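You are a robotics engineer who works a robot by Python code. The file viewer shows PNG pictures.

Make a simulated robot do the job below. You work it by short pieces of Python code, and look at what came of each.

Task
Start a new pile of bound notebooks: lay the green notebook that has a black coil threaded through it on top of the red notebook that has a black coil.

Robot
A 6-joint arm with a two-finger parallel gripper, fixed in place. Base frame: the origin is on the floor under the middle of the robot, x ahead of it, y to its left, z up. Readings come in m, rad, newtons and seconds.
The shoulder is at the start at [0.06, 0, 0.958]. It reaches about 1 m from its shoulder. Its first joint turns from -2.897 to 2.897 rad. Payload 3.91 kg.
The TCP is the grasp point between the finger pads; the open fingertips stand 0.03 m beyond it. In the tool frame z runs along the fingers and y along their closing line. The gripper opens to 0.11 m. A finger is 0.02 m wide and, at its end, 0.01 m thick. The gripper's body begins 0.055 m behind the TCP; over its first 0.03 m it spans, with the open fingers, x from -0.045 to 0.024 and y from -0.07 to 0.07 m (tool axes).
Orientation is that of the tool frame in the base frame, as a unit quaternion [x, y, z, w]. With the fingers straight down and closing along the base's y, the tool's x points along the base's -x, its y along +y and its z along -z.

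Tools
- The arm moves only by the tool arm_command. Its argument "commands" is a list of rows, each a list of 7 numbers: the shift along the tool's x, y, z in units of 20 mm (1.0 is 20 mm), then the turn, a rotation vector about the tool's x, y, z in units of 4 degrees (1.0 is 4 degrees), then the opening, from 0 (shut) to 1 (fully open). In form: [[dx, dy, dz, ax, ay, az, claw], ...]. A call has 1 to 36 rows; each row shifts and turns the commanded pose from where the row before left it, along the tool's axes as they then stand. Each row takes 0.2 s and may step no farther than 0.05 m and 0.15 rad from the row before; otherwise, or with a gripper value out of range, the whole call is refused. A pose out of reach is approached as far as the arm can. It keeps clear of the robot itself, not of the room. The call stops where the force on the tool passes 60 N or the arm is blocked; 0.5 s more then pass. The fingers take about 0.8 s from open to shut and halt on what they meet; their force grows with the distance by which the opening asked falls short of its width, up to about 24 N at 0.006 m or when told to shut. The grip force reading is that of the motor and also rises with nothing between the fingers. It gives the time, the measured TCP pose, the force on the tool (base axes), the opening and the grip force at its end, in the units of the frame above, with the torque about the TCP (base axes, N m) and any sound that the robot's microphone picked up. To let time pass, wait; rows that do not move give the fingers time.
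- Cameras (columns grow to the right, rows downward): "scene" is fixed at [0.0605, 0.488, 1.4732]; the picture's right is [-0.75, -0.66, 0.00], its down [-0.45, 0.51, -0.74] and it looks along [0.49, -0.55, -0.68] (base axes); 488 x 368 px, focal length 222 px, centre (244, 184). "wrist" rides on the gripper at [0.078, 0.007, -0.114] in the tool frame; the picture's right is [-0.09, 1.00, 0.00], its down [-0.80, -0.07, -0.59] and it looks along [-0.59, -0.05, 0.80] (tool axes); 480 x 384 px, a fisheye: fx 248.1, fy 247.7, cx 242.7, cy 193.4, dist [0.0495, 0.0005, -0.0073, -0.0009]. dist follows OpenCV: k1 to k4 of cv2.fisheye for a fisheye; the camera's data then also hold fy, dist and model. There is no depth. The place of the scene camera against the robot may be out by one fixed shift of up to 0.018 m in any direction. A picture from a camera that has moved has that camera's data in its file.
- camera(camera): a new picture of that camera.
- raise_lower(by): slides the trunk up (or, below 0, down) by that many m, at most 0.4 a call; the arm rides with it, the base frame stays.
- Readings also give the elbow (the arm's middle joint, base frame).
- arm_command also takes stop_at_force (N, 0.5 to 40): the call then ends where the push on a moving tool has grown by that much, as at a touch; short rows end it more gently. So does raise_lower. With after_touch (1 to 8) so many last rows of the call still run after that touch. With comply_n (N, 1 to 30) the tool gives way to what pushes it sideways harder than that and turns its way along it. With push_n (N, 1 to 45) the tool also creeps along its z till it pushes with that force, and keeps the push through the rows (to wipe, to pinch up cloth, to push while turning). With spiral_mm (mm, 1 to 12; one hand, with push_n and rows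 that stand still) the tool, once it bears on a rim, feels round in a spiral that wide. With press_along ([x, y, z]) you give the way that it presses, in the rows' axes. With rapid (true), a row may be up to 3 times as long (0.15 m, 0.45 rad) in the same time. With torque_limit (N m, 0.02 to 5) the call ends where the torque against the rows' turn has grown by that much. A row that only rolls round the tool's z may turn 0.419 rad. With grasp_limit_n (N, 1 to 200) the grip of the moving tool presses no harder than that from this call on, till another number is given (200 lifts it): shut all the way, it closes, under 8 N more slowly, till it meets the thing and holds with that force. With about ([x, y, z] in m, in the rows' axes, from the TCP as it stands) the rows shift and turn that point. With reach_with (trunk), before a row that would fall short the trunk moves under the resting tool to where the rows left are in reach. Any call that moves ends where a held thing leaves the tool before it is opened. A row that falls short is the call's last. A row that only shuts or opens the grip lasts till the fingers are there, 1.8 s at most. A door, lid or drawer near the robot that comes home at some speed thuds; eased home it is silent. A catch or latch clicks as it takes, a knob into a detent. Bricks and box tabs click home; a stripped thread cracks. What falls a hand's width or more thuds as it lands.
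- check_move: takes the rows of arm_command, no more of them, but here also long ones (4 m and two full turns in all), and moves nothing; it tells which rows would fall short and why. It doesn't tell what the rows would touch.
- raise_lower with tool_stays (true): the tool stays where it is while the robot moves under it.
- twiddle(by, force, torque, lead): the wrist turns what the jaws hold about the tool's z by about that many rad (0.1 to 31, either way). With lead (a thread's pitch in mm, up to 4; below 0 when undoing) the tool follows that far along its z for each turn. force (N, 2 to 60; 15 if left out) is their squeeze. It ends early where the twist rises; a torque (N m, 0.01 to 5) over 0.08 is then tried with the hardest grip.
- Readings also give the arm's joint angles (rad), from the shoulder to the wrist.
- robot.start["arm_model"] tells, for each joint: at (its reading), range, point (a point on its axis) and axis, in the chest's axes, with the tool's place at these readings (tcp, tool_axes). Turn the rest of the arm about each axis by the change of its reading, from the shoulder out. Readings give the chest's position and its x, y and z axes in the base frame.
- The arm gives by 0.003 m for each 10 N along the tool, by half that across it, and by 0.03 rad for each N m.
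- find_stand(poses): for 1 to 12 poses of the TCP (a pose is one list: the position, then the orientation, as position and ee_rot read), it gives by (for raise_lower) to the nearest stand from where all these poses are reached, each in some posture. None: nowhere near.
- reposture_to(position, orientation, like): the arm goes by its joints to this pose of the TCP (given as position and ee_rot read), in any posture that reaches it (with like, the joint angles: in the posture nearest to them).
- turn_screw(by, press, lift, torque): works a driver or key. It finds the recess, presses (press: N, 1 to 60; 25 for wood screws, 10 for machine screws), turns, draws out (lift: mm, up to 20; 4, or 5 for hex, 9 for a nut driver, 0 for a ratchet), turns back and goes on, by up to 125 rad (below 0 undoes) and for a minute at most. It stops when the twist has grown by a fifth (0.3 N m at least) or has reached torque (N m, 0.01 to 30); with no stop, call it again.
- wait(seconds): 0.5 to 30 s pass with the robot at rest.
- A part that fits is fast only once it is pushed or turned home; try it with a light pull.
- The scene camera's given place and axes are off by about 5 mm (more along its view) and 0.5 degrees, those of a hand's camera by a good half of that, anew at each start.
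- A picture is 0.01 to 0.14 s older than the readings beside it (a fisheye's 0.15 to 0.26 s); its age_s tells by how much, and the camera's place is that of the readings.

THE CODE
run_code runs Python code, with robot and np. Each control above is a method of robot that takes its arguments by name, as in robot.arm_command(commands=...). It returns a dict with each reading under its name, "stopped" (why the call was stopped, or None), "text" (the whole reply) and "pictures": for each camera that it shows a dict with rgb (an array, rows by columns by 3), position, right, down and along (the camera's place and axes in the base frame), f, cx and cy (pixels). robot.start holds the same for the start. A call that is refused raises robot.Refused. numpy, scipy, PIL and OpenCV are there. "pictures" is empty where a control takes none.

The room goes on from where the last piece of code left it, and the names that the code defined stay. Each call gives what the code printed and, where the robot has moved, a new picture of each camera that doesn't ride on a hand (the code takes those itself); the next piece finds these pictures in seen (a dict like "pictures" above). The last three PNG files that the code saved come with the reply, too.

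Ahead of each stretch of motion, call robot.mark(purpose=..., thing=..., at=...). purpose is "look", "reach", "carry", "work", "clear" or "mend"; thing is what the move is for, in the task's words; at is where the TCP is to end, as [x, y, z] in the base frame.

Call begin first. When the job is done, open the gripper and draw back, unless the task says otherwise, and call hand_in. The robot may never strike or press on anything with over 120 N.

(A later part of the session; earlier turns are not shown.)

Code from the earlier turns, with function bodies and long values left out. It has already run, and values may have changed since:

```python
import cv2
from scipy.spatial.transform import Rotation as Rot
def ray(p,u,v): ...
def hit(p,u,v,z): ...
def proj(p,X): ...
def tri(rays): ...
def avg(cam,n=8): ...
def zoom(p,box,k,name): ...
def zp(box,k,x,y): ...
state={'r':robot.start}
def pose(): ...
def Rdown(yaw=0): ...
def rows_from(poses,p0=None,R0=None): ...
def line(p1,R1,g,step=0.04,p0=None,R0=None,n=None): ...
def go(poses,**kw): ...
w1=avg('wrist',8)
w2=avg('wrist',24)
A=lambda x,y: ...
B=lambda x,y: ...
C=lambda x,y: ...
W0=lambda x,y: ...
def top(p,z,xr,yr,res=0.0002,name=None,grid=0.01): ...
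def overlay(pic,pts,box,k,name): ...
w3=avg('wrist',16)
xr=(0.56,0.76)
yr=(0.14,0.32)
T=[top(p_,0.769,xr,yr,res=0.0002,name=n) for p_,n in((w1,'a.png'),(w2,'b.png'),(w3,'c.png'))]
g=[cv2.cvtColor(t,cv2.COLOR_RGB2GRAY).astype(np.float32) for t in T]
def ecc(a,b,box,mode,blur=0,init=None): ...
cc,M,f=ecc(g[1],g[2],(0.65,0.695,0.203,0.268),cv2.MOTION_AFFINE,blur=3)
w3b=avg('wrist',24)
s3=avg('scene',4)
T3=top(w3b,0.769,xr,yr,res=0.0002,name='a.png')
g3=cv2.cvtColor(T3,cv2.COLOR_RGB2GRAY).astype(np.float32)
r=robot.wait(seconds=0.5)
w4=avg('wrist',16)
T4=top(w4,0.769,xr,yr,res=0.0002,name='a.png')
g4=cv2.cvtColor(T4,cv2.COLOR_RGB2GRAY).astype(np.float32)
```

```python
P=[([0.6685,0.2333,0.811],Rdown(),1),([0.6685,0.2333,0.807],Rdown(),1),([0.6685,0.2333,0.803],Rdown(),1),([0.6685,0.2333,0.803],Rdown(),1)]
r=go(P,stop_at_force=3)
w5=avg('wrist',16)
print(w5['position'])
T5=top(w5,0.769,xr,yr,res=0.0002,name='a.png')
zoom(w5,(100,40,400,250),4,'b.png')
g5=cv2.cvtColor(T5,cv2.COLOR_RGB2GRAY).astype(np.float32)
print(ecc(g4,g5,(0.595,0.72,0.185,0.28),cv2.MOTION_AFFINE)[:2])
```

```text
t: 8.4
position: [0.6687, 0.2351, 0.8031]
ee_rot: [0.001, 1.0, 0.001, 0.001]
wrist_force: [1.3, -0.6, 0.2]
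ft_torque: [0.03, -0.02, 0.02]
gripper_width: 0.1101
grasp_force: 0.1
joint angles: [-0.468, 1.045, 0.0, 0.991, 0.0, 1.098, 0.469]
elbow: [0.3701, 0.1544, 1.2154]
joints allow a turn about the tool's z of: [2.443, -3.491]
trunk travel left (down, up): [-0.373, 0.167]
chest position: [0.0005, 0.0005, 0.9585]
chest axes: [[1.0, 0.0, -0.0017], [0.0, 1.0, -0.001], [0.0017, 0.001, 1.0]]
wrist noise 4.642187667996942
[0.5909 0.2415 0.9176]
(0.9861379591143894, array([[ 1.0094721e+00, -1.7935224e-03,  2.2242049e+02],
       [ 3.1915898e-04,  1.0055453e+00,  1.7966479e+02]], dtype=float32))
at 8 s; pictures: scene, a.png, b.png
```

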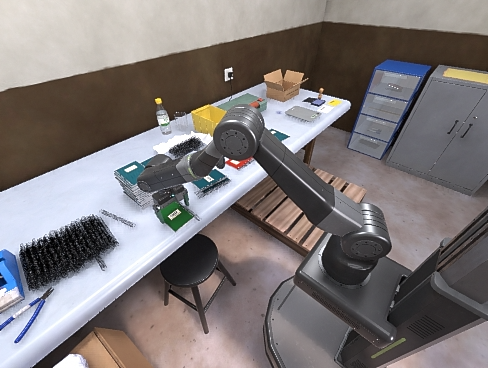

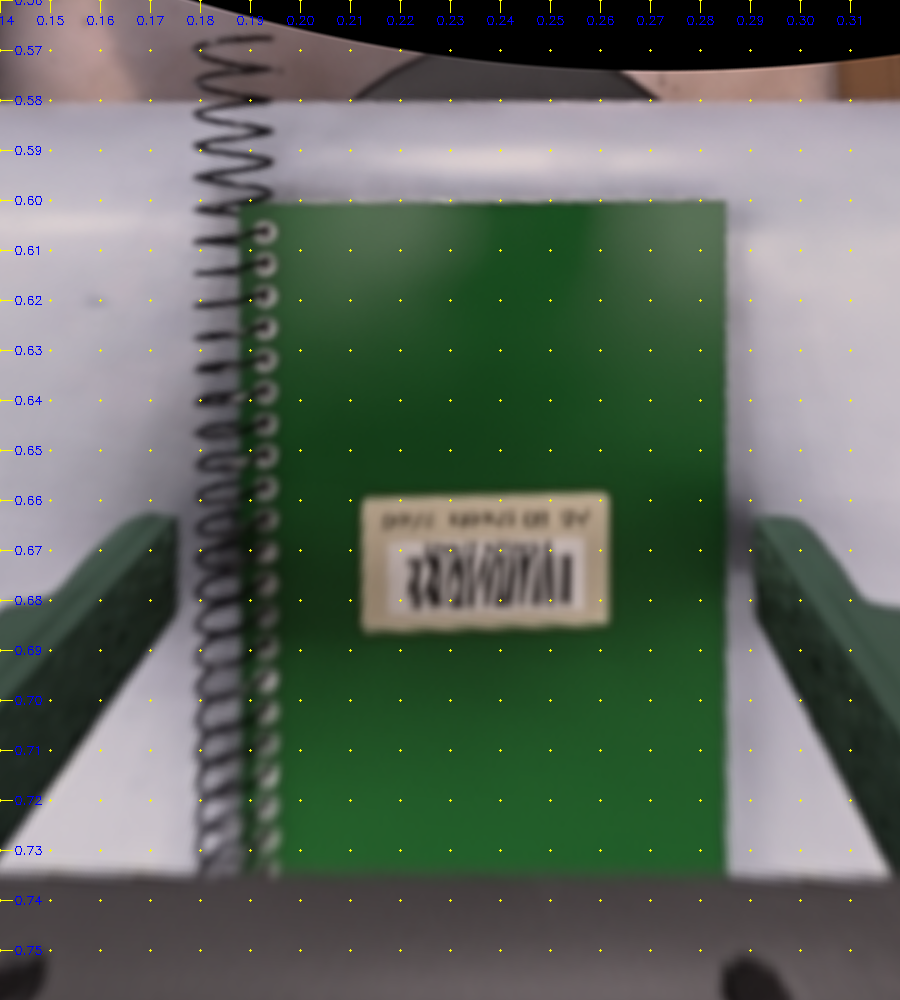

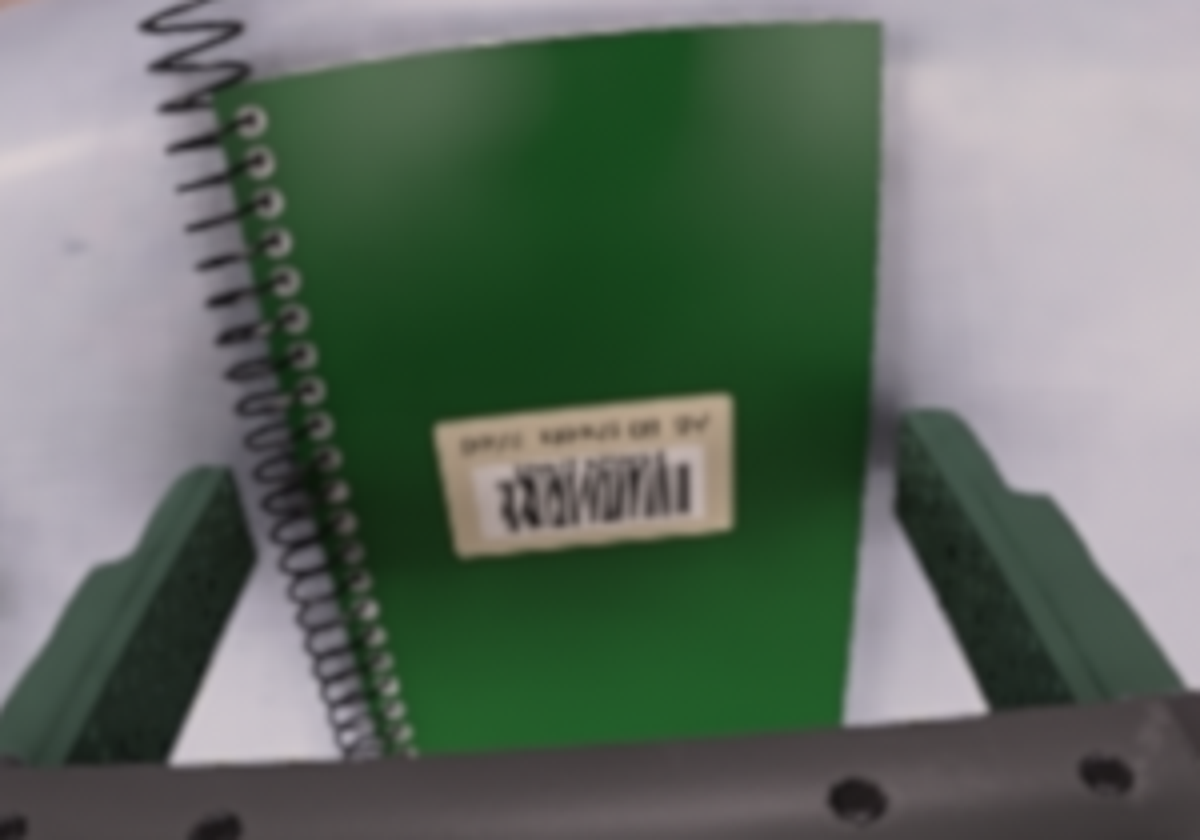

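```python
rows=[[0,-0.06,0.1,0,0,0,1]]+[[0,0,0.1,0,0,0,1]]*3+[[0,0,0.07,0,0,0,1]]*9
r=robot.arm_command(commands=rows,stop_at_force=3); state['r']=r; print(r['text'])
w6=avg('wrist',12)
print(w6['position'])
T6=top(w6,0.769,xr,yr,res=0.0002,name='a.png')
zoom(w6,(100,40,400,250),4,'b.png')
```

```text
t: 11.2
position: [0.6694, 0.2325, 0.7891]
ee_rot: [0.001, 1.0, 0.0, 0.001]
wrist_force: [0.7, 0.4, 0.6]
ft_torque: [0.02, -0.01, -0.03]
gripper_width: 0.1101
grasp_force: 0.0
joint angles: [-0.466, 1.065, 0.0, 0.995, -0.002, 1.077, 0.469]
elbow: [0.3714, 0.1581, 1.2097]
joints allow a turn about the tool's z of: [2.443, -3.491]
trunk travel left (down, up): [-0.373, 0.167]
chest position: [0.0005, 0.0004, 0.9584]
chest axes: [[1.0, -0.0001, -0.0017], [0.0, 1.0, -0.001], [0.0017, 0.001, 1.0]]
stopped in row 11: the force on the tool changed by as much as was asked; the commanded pose now lies on the row's line, as far along as the tool got
wrist noise 5.2732541119339515
[0.5896 0.2395 0.9037]
at 11 s; pictures: scene, a.png, b.png
```

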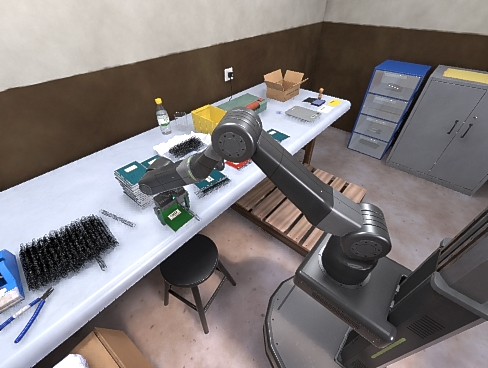

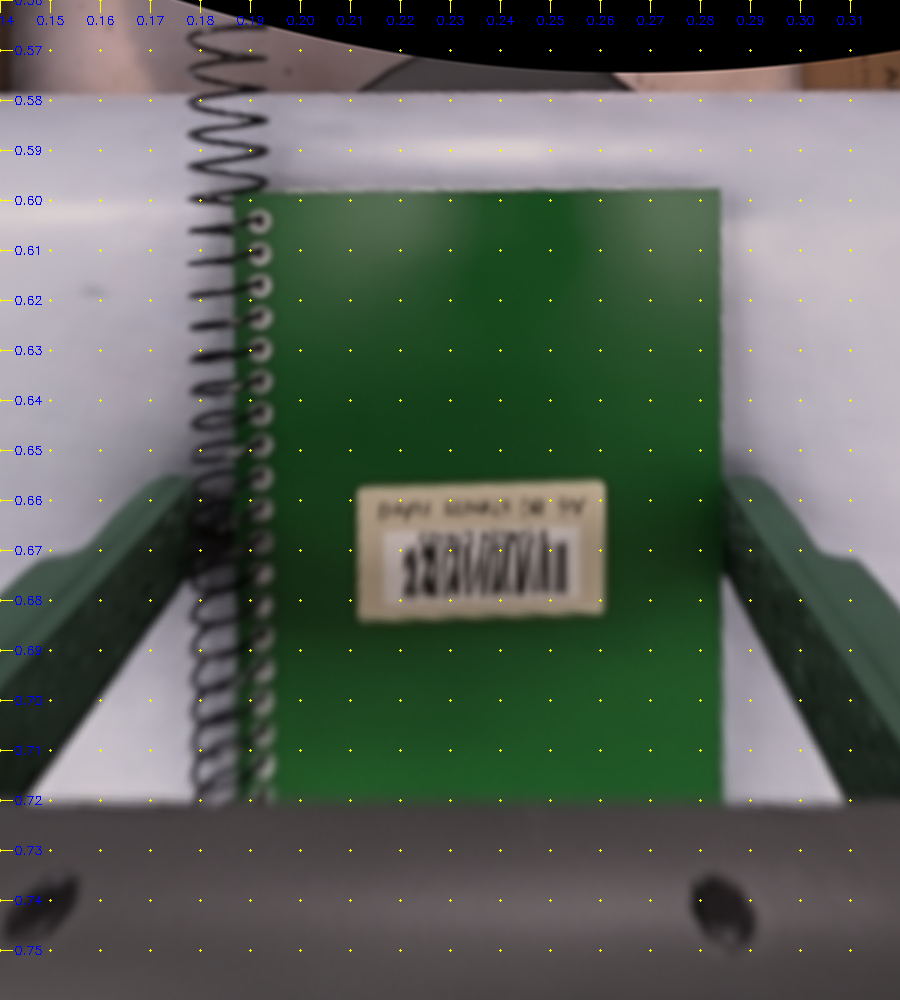

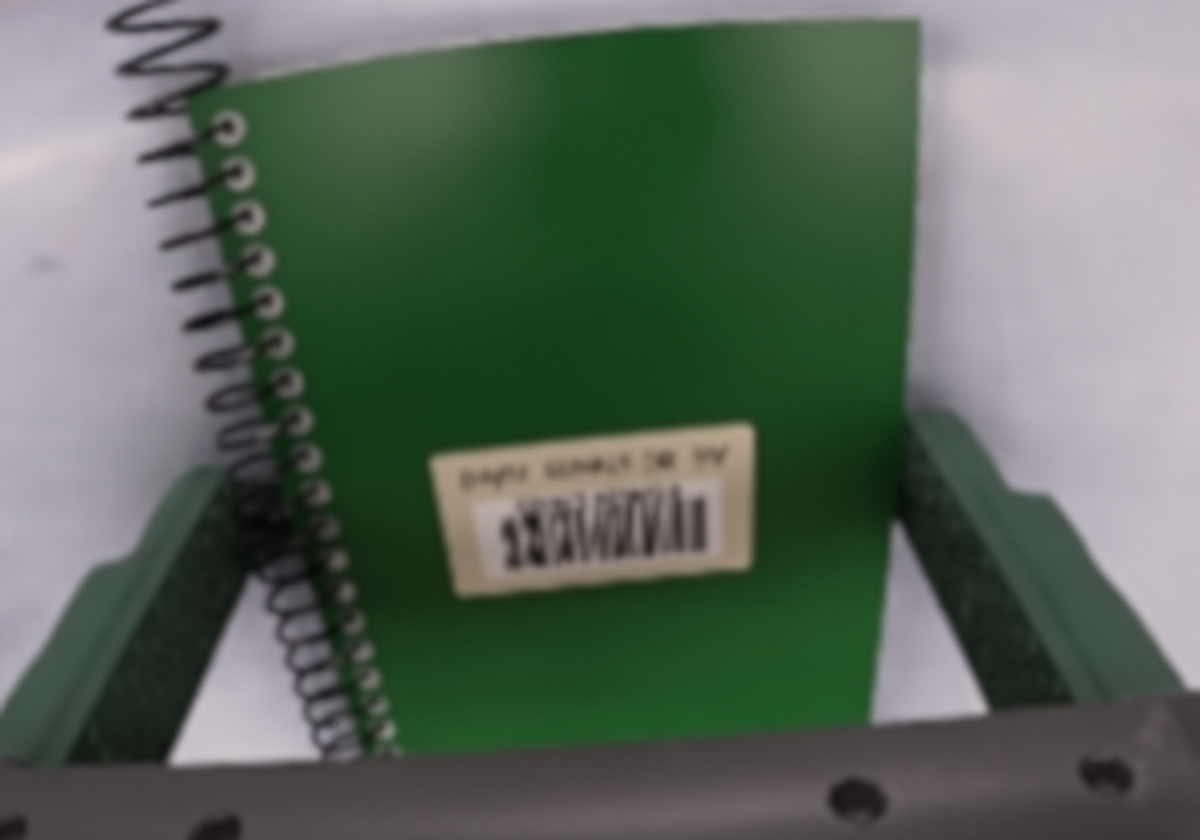

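```python
r=robot.arm_command(commands=[[0,0,0,0,0,0,0]],grasp_limit_n=14); state['r']=r; print(r['text'])
pg,Rg=pose()
w7=avg('wrist',8); zoom(w7,(100,40,400,250),4,'a.png')
if 0.098<r['gripper_width']<0.109:
    robot.mark(purpose='carry',thing='green notebook with a black coil',at=[0.729,-0.223,0.803])
    r=go([(pg+[0,0,dz],Rg,0) for dz in (0.005,0.015,0.03,0.05,0.065)])
    w8=avg('wrist',8); zoom(w8,(100,40,400,250),4,'b.png')
    zoom(avg('scene',2),(135,155,215,240),12,'c.png')
```

```text
t: 16.4
position: [0.6685, 0.2325, 0.79]
ee_rot: [-0.004, 1.0, 0.0, 0.001]
wrist_force: [0.4, 0.4, 0.5]
mean force: [0.0, -0.12, 0.14]
ft_torque: [0.03, -0.01, -0.01]
gripper_width: 0.1062
grasp_force: 12.6
joint angles: [-0.466, 1.063, 0.0, 0.997, -0.002, 1.077, 0.459]
elbow: [0.3714, 0.1581, 1.2097]
joints allow a turn about the tool's z of: [2.443, -3.491]
trunk travel left (down, up): [-0.373, 0.167]
chest position: [0.0004, 0.0005, 0.9585]
chest axes: [[1.0, 0.0, -0.0017], [0.0, 1.0, -0.001], [0.0017, 0.001, 1.0]]
wrist noise 3.109196709991578
t: 17.8
position: [0.6685, 0.2319, 0.855]
ee_rot: [-0.004, 1.0, -0.001, 0.001]
wrist_force: [0.3, 0.2, 0.2]
ft_torque: [0.02, 0.0, -0.03]
gripper_width: 0.1062
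grasp_force: 12.6
joint angles: [-0.466, 0.977, 0.0, 0.965, -0.002, 1.196, 0.459]
elbow: [0.3548, 0.1481, 1.2385]
joints allow a turn about the tool's z of: [2.443, -3.491]
trunk travel left (down, up): [-0.373, 0.167]
chest position: [0.0004, 0.0004, 0.9584]
chest axes: [[1.0, 0.0, -0.0017], [0.0, 1.0, -0.001], [0.0017, 0.001, 1.0]]
wrist noise 3.5013972132303657
scene noise 0.4323427105607033
at 18 s; pictures: scene, a.png, b.png, c.png
```

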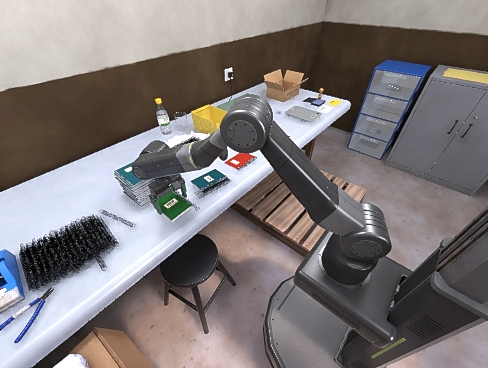

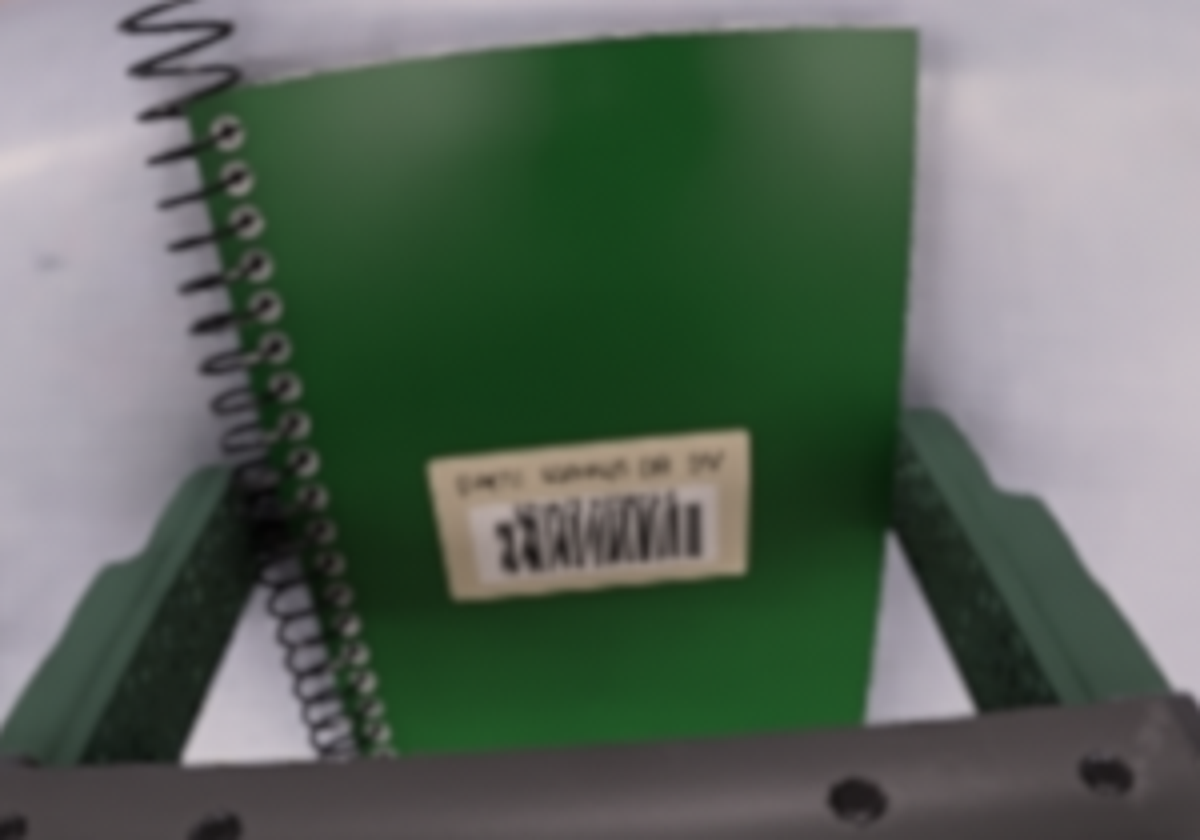

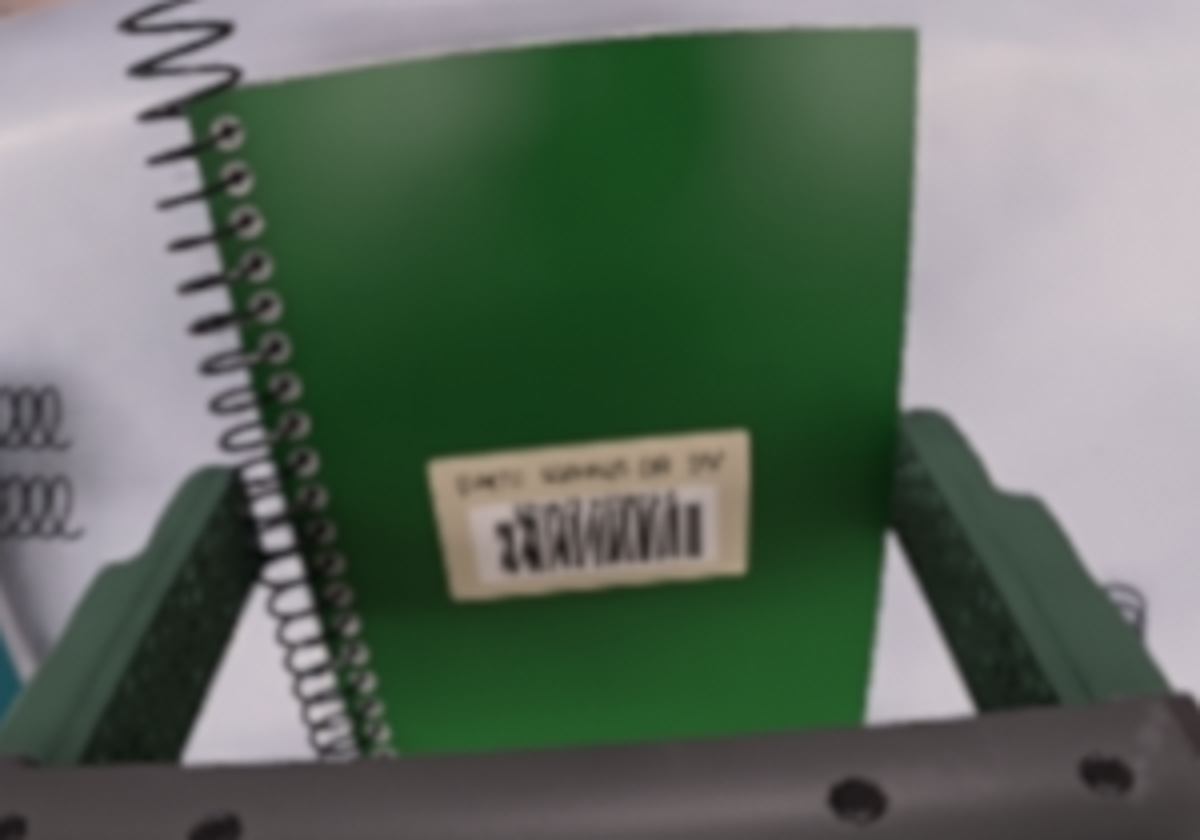

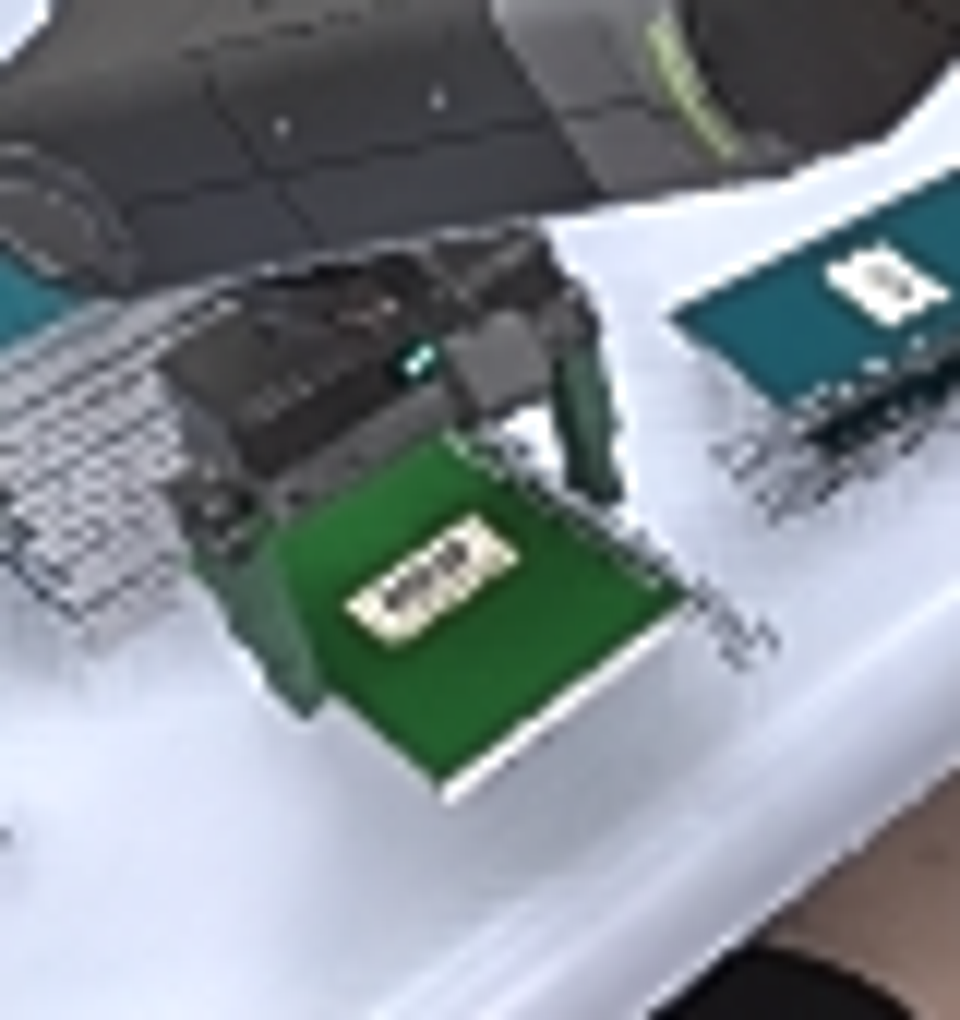

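```python
p0,R0=pose()
Rp=Rot.from_euler('y',np.radians(5))*Rdown(np.pi/2+0.004)
pt=np.array([0.734,-0.2225,0.822])
rv=(R0.inv()*Rp).as_rotvec()
sm=lambda t:(lambda u:u*u*(3-2*u))(np.clip(t,0,1))
P=[];N=18
for t in np.arange(1,N+1)/N:
    s_=sm(t/0.92)
    y=p0[1]+(pt[1]-p0[1])*s_
    x=p0[0]+(pt[0]-p0[0])*sm((t-0.35)/0.57)
    z=p0[2]+0.012*sm(t/0.3)+(pt[2]-p0[2]-0.012)*sm((t-0.62)/0.38)
    P.append((np.array([x,y,z]),R0*Rot.from_rotvec(rv*s_),0))
P.append(P[-1])
print(robot.check_move(commands=rows_from(P))['text'])
print(np.abs(np.array(rows_from(P))).max(0))
robot.mark(purpose='carry',thing='green notebook with a black coil',at=[0.734,-0.2225,0.800])
r=go(P)
w9=avg('wrist',12); s9=avg('scene',3)
zoom(w9,(0,0,480,384),3,'a.png')
top(w9,0.770,(0.63,0.82),(-0.35,-0.11),name='b.png')
zoom(s9,(205,120,285,185),14,'c.png')
```

```text
every row is in reach
[1.41128628 1.7807867  0.45907019 0.09329803 0.08816219 2.02759096
 0.        ]
t: 24.8
position: [0.7313, -0.2234, 0.8227]
ee_rot: [-0.703, 0.709, 0.031, -0.032]
wrist_force: [-0.2, -0.2, -1.0]
ft_torque: [0.02, 0.03, 0.0]
gripper_width: 0.1062
grasp_force: 12.4
joint angles: [0.222, 1.196, 0.0, 0.616, -0.019, 1.415, -1.782]
elbow: [0.4314, -0.0831, 1.1606]
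joints allow a turn about the tool's z of: [4.712, -1.222]
trunk travel left (down, up): [-0.373, 0.167]
chest position: [0.0026, 0.0001, 0.9571]
chest axes: [[1.0, 0.0, -0.0021], [0.0, 1.0, 0.0007], [0.0021, -0.0007, 1.0]]
wrist noise 4.774410434280962
scene noise 0.5724743817904747
at 25 s; pictures: scene, a.png, b.png, c.png
```

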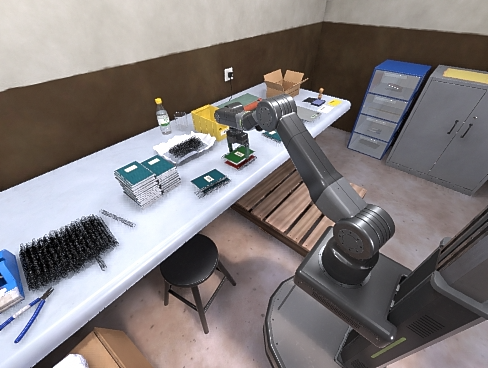

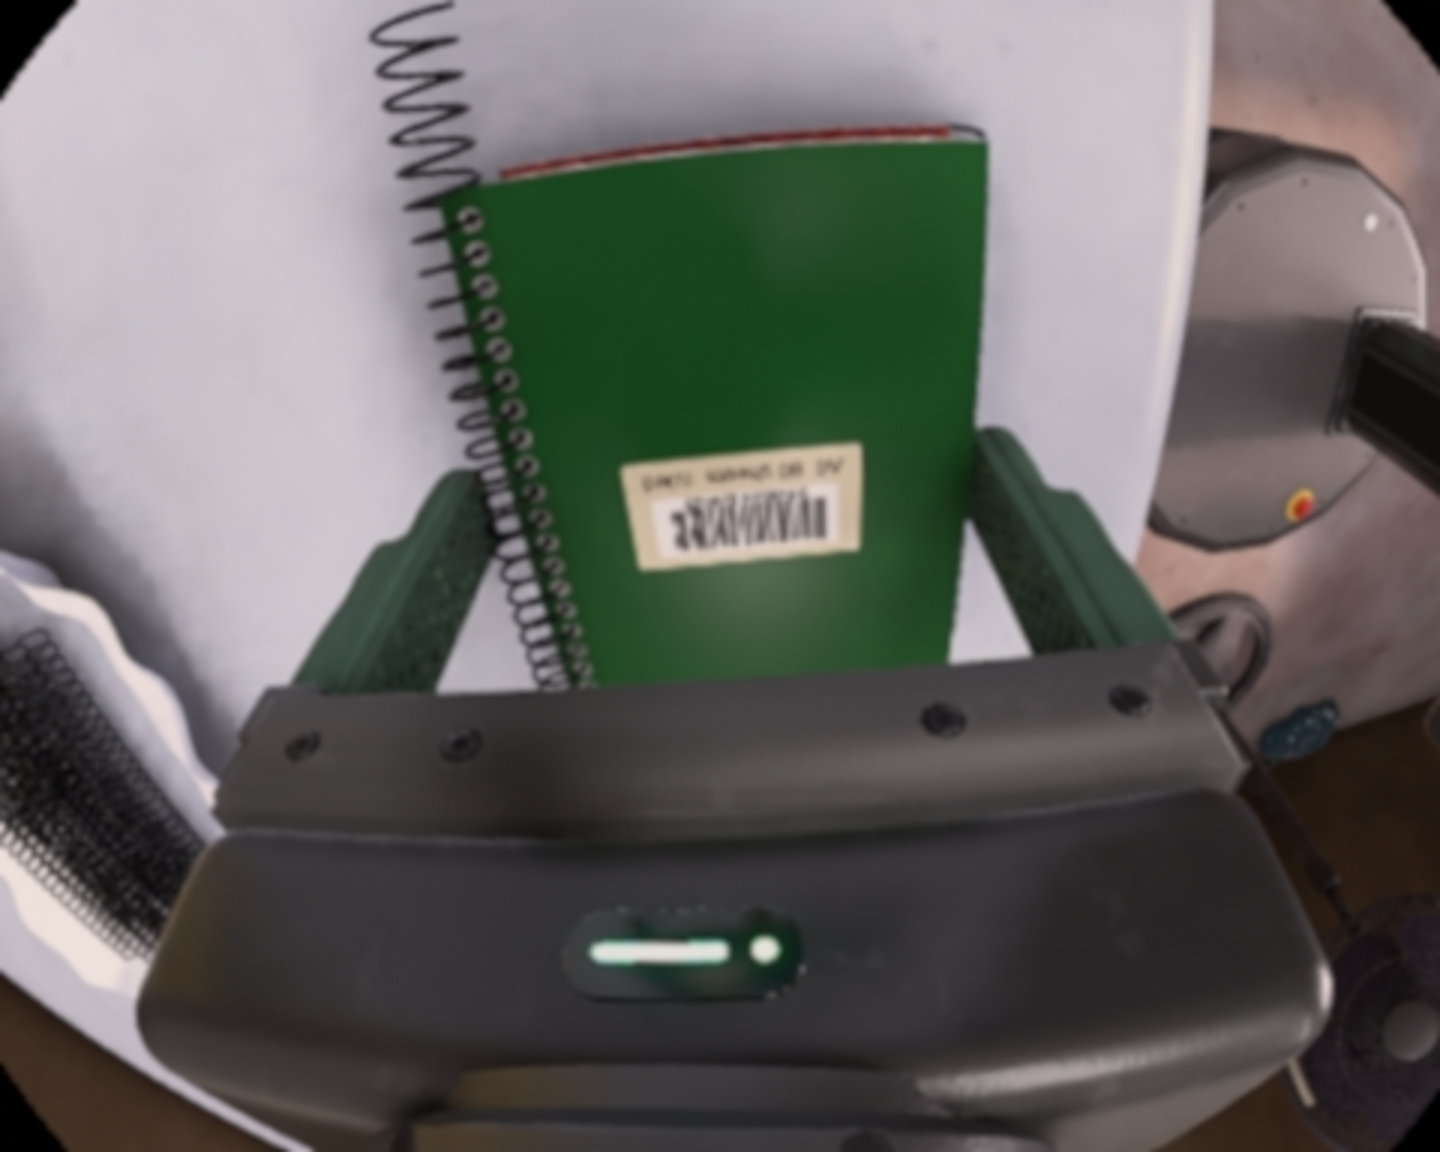

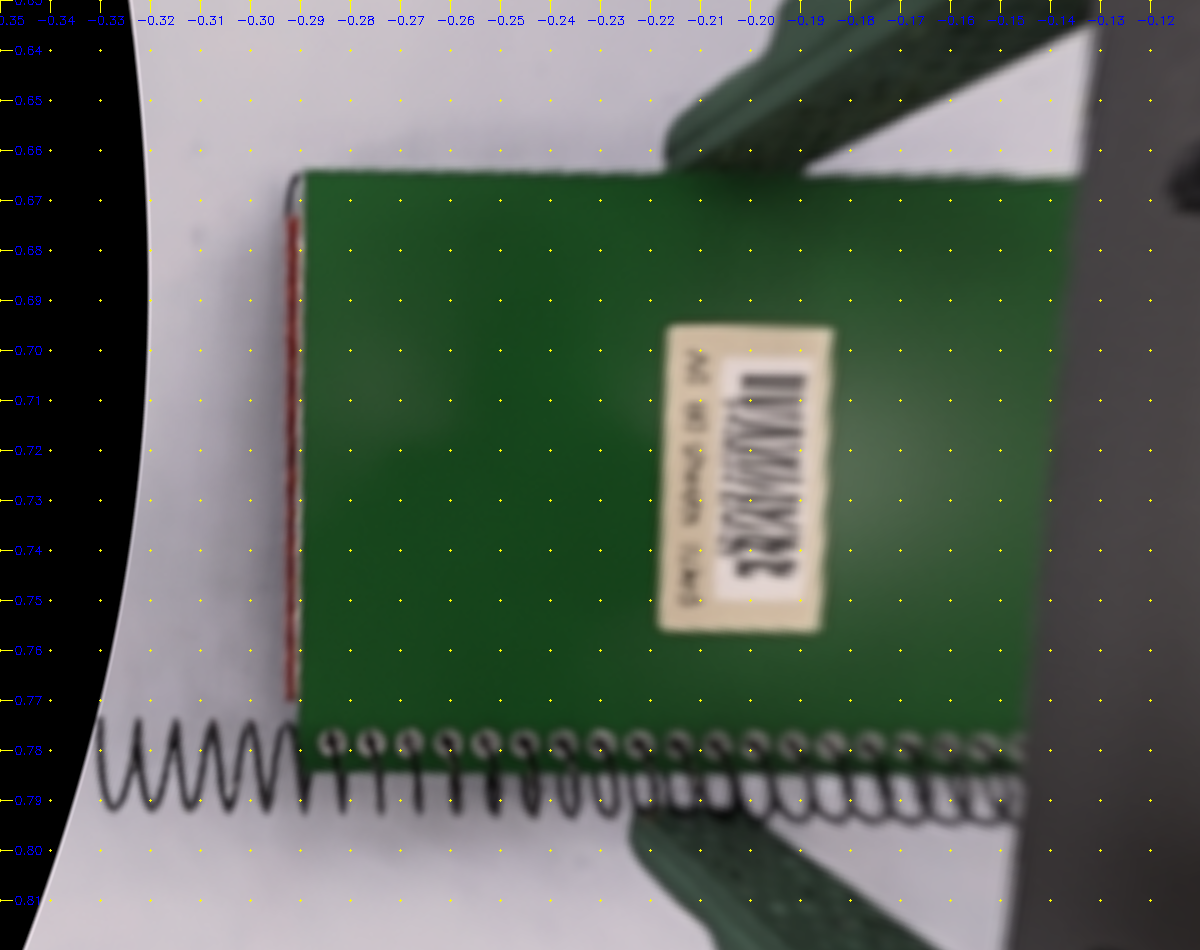

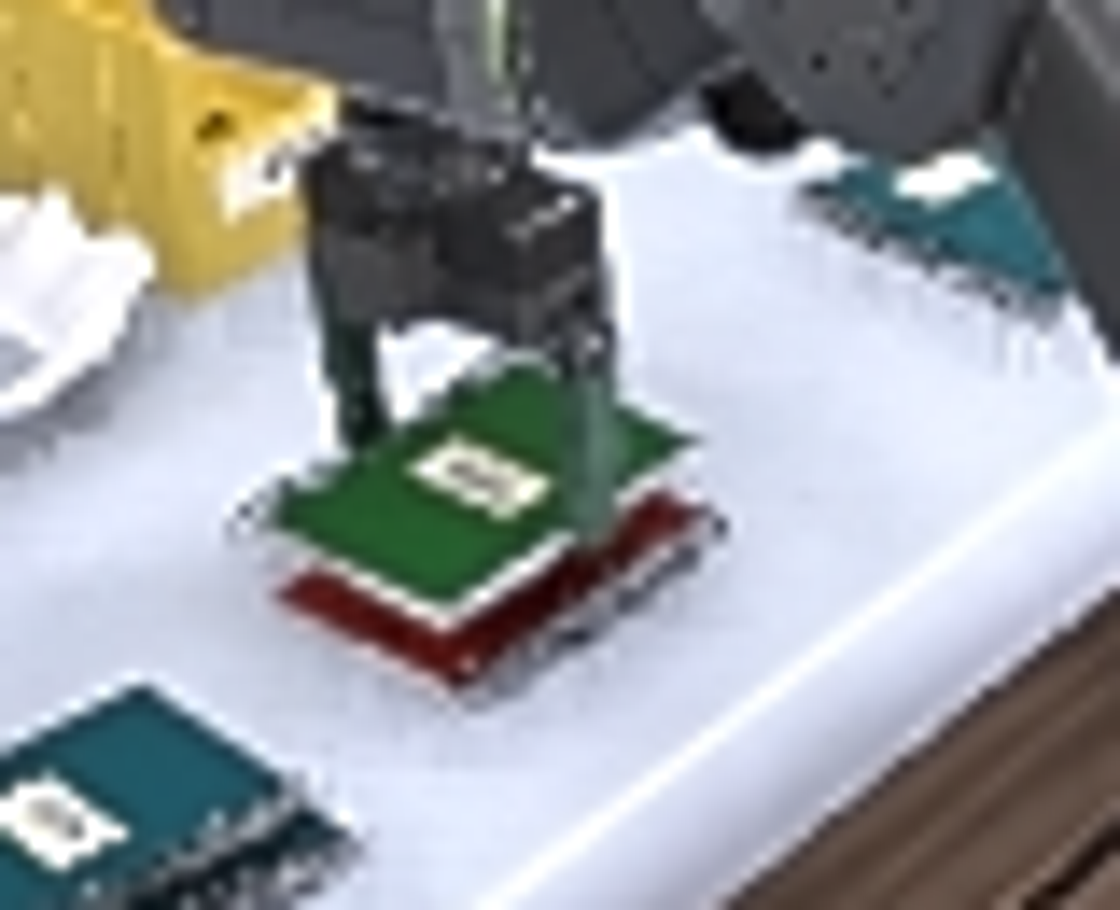

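```python
p0,R0=pose()
zs=[0.818,0.813,0.809,0.806,0.804,0.8025,0.801,0.7995,0.798,0.7965,0.795,0.7935]
r=go([(np.array([p0[0]+0.002,p0[1]-0.0003,z]),R0,0) for z in zs],stop_at_force=2.5)
w10=avg('wrist',12); s10=avg('scene',3)
zoom(w10,(100,20,400,250),4,'a.png')
top(w10,0.775,(0.63,0.82),(-0.35,-0.11),name='b.png')
zoom(s10,(205,120,285,185),14,'c.png')
```

```text
t: 29.8
position: [0.7345, -0.223, 0.7999]
ee_rot: [0.707, -0.706, -0.032, 0.033]
wrist_force: [-0.2, -0.4, 0.3]
ft_torque: [-0.04, 0.04, -0.01]
gripper_width: 0.1062
grasp_force: 12.1
joint angles: [0.22, 1.23, 0.0, 0.609, -0.021, 1.391, -1.789]
elbow: [0.4376, -0.0852, 1.1486]
joints allow a turn about the tool's z of: [4.712, -1.222]
trunk travel left (down, up): [-0.373, 0.167]
chest position: [0.0026, -0.0, 0.957]
chest axes: [[1.0, 0.0, -0.0021], [0.0, 1.0, 0.0007], [0.0021, -0.0007, 1.0]]
stopped in row 11: the force on the tool changed by as much as was asked; the commanded pose now lies on the row's line, as far along as the tool got
wrist noise 4.490906469012607
scene noise 0.5711008037392719
at 30 s; pictures: scene, a.png, b.png, c.png
```

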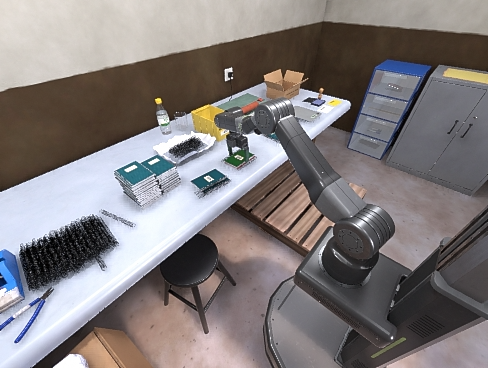

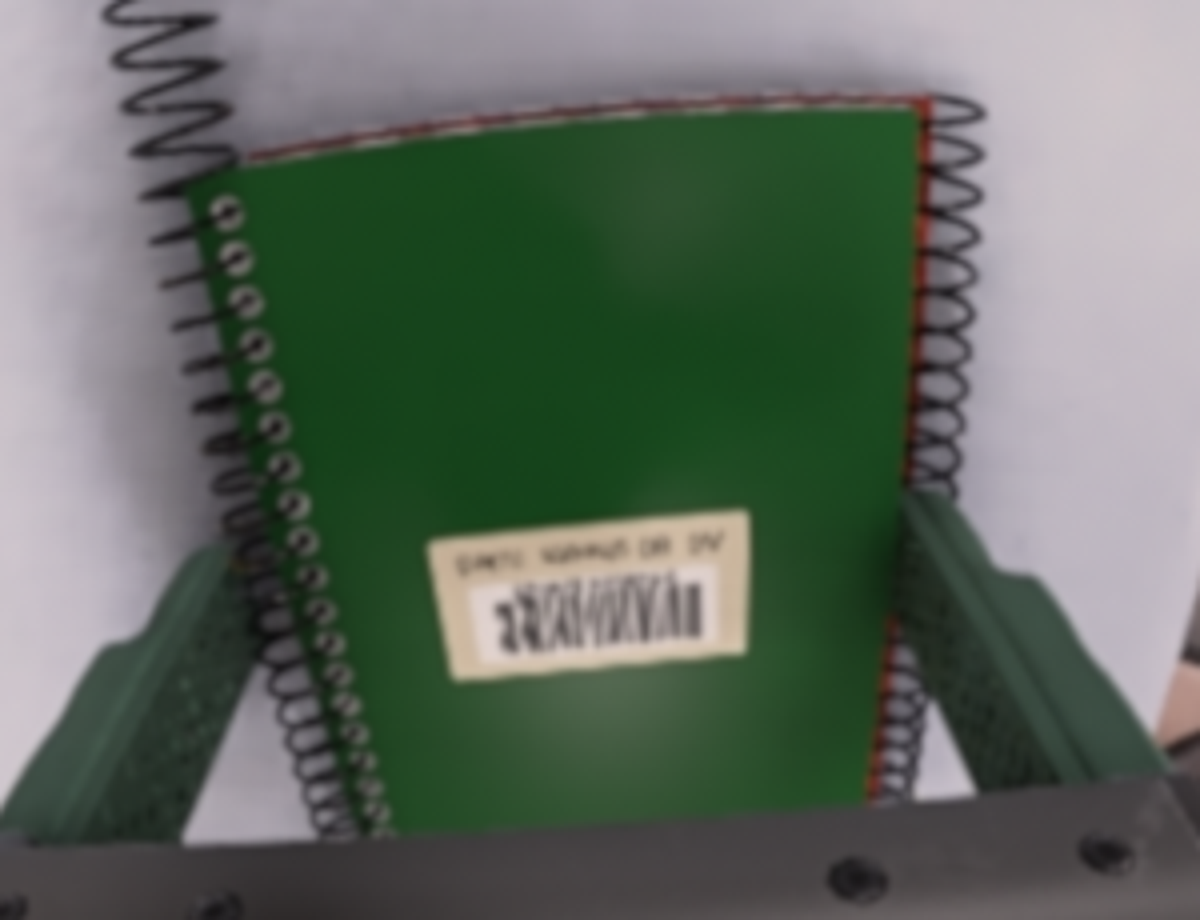

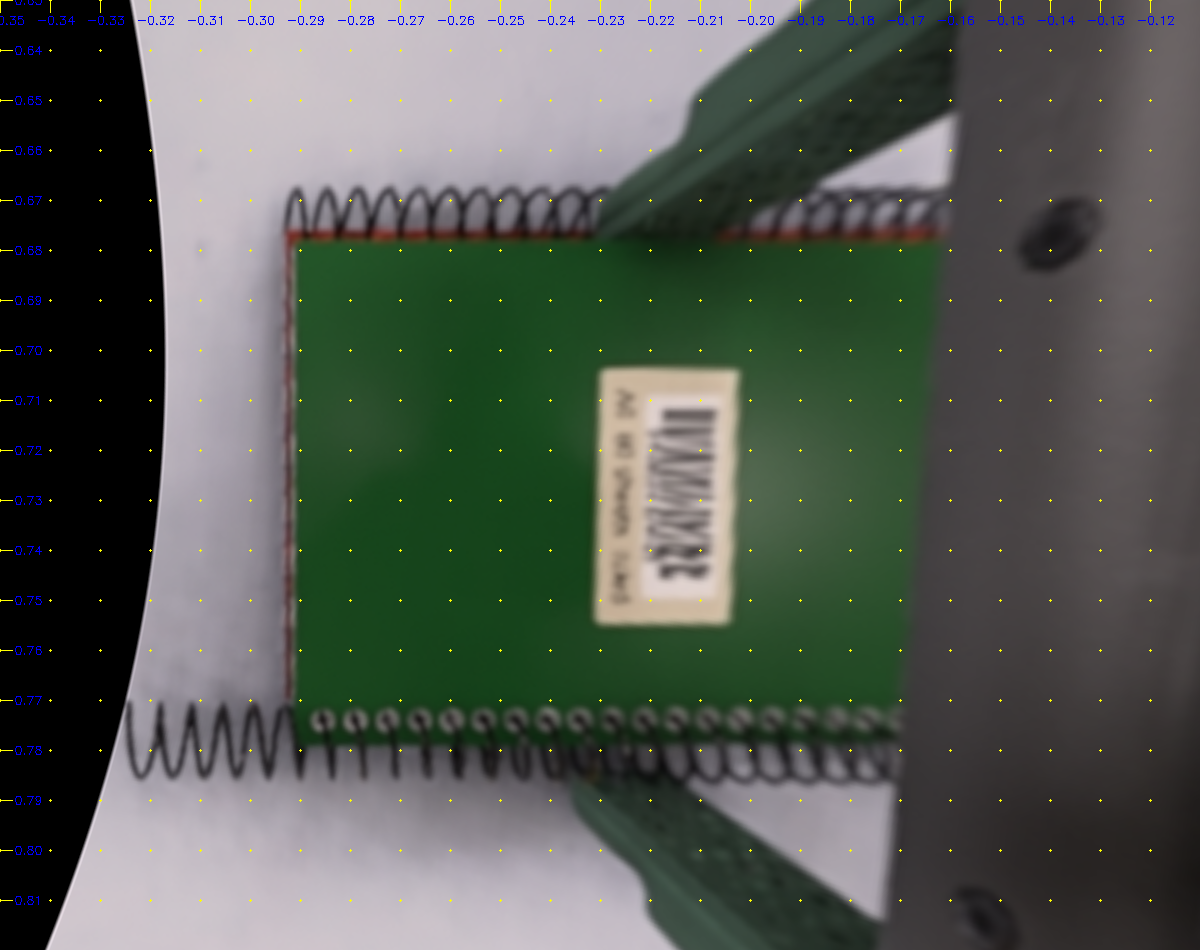

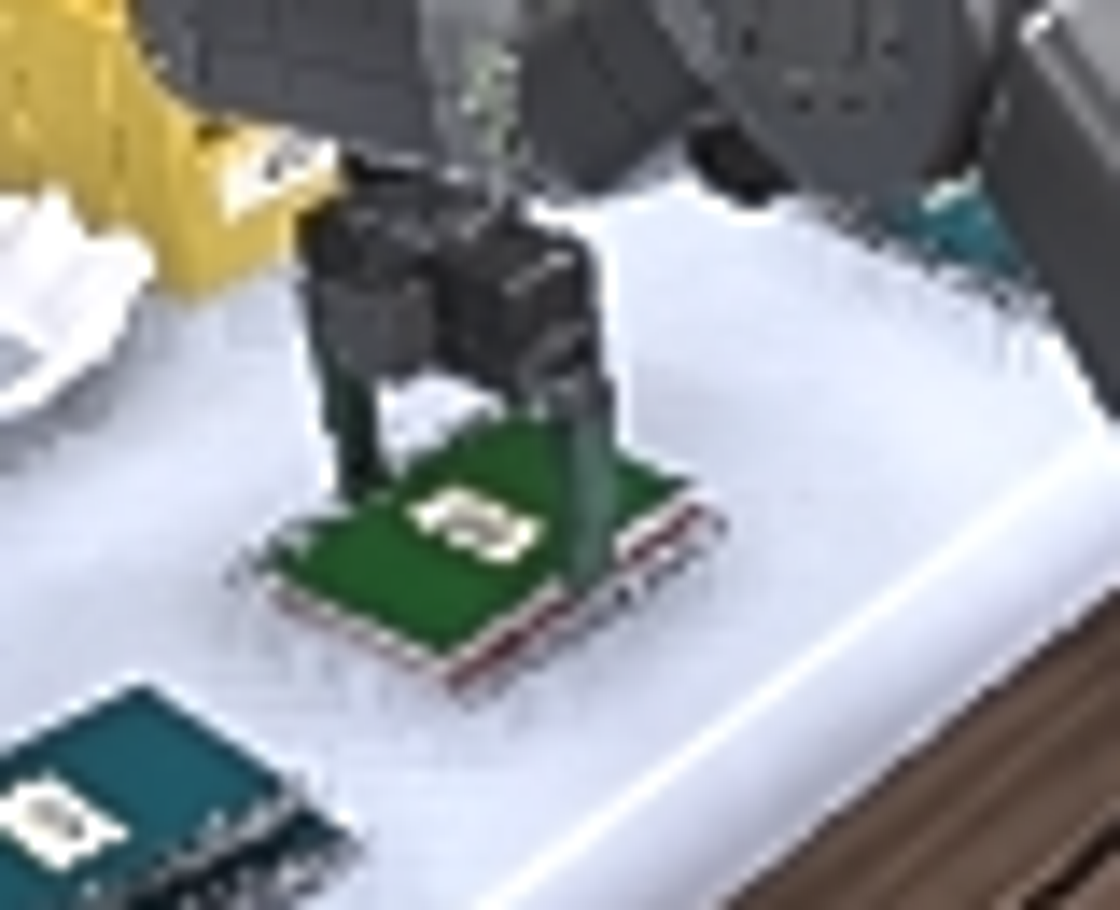

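```python
robot.mark(purpose='clear',thing='green notebook with a black coil',at=[0.71,-0.223,0.94])
r=robot.arm_command(commands=[[0,0,0,0,0,0,1]]); state['r']=r; print(r['text'])
if r['gripper_width']>0.109:
    p0,R0=pose(); up=-R0.apply([0,0,1])
    P=[(p0+up*d,R0,1) for d in (0.003,0.007,0.012,0.02,0.035)]
    P+=line([0.71,-0.223,0.94],R0,1,p0=P[-1][0],R0=R0,n=4)
    P.append(P[-1])
    r=go(P)
w11=avg('wrist',12); s11=avg('scene',3)
zoom(w11,(0,0,480,384),3,'a.png')
top(w11,0.775,(0.63,0.82),(-0.35,-0.11),name='b.png')
zoom(s11,(100,100,320,250),6,'c.png')
```

```text
t: 31.3
position: [0.7343, -0.2227, 0.8001]
ee_rot: [0.707, -0.705, -0.031, 0.031]
wrist_force: [-0.2, -0.7, 2.6]
mean force: [0.25, -0.26, 0.95]
ft_torque: [0.01, 0.15, 0.01]
gripper_width: 0.11
grasp_force: 0.0
joint angles: [0.222, 1.225, 0.0, 0.618, -0.019, 1.381, -1.789]
elbow: [0.4406, -0.0853, 1.1508]
joints allow a turn about the tool's z of: [4.712, -1.222]
trunk travel left (down, up): [-0.373, 0.167]
chest position: [0.0025, 0.0001, 0.9571]
chest axes: [[1.0, 0.0, -0.002], [0.0, 1.0, 0.0007], [0.002, -0.0007, 1.0]]
t: 33.6
position: [0.7102, -0.2201, 0.9383]
ee_rot: [0.707, -0.706, -0.03, 0.029]
wrist_force: [0.0, 1.0, 0.9]
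ft_torque: [0.02, 0.0, 0.02]
gripper_width: 0.11
grasp_force: 0.0
joint angles: [0.227, 1.028, 0.0, 0.623, -0.019, 1.569, -1.798]
elbow: [0.3949, -0.0764, 1.2234]
joints allow a turn about the tool's z of: [4.712, -1.222]
trunk travel left (down, up): [-0.373, 0.167]
chest position: [0.0026, 0.0001, 0.957]
chest axes: [[1.0, 0.0, -0.0021], [0.0, 1.0, 0.0007], [0.0021, -0.0007, 1.0]]
wrist noise 4.501104714633809
scene noise 0.5705954303459829
at 34 s; pictures: scene, a.png, b.png, c.png
```

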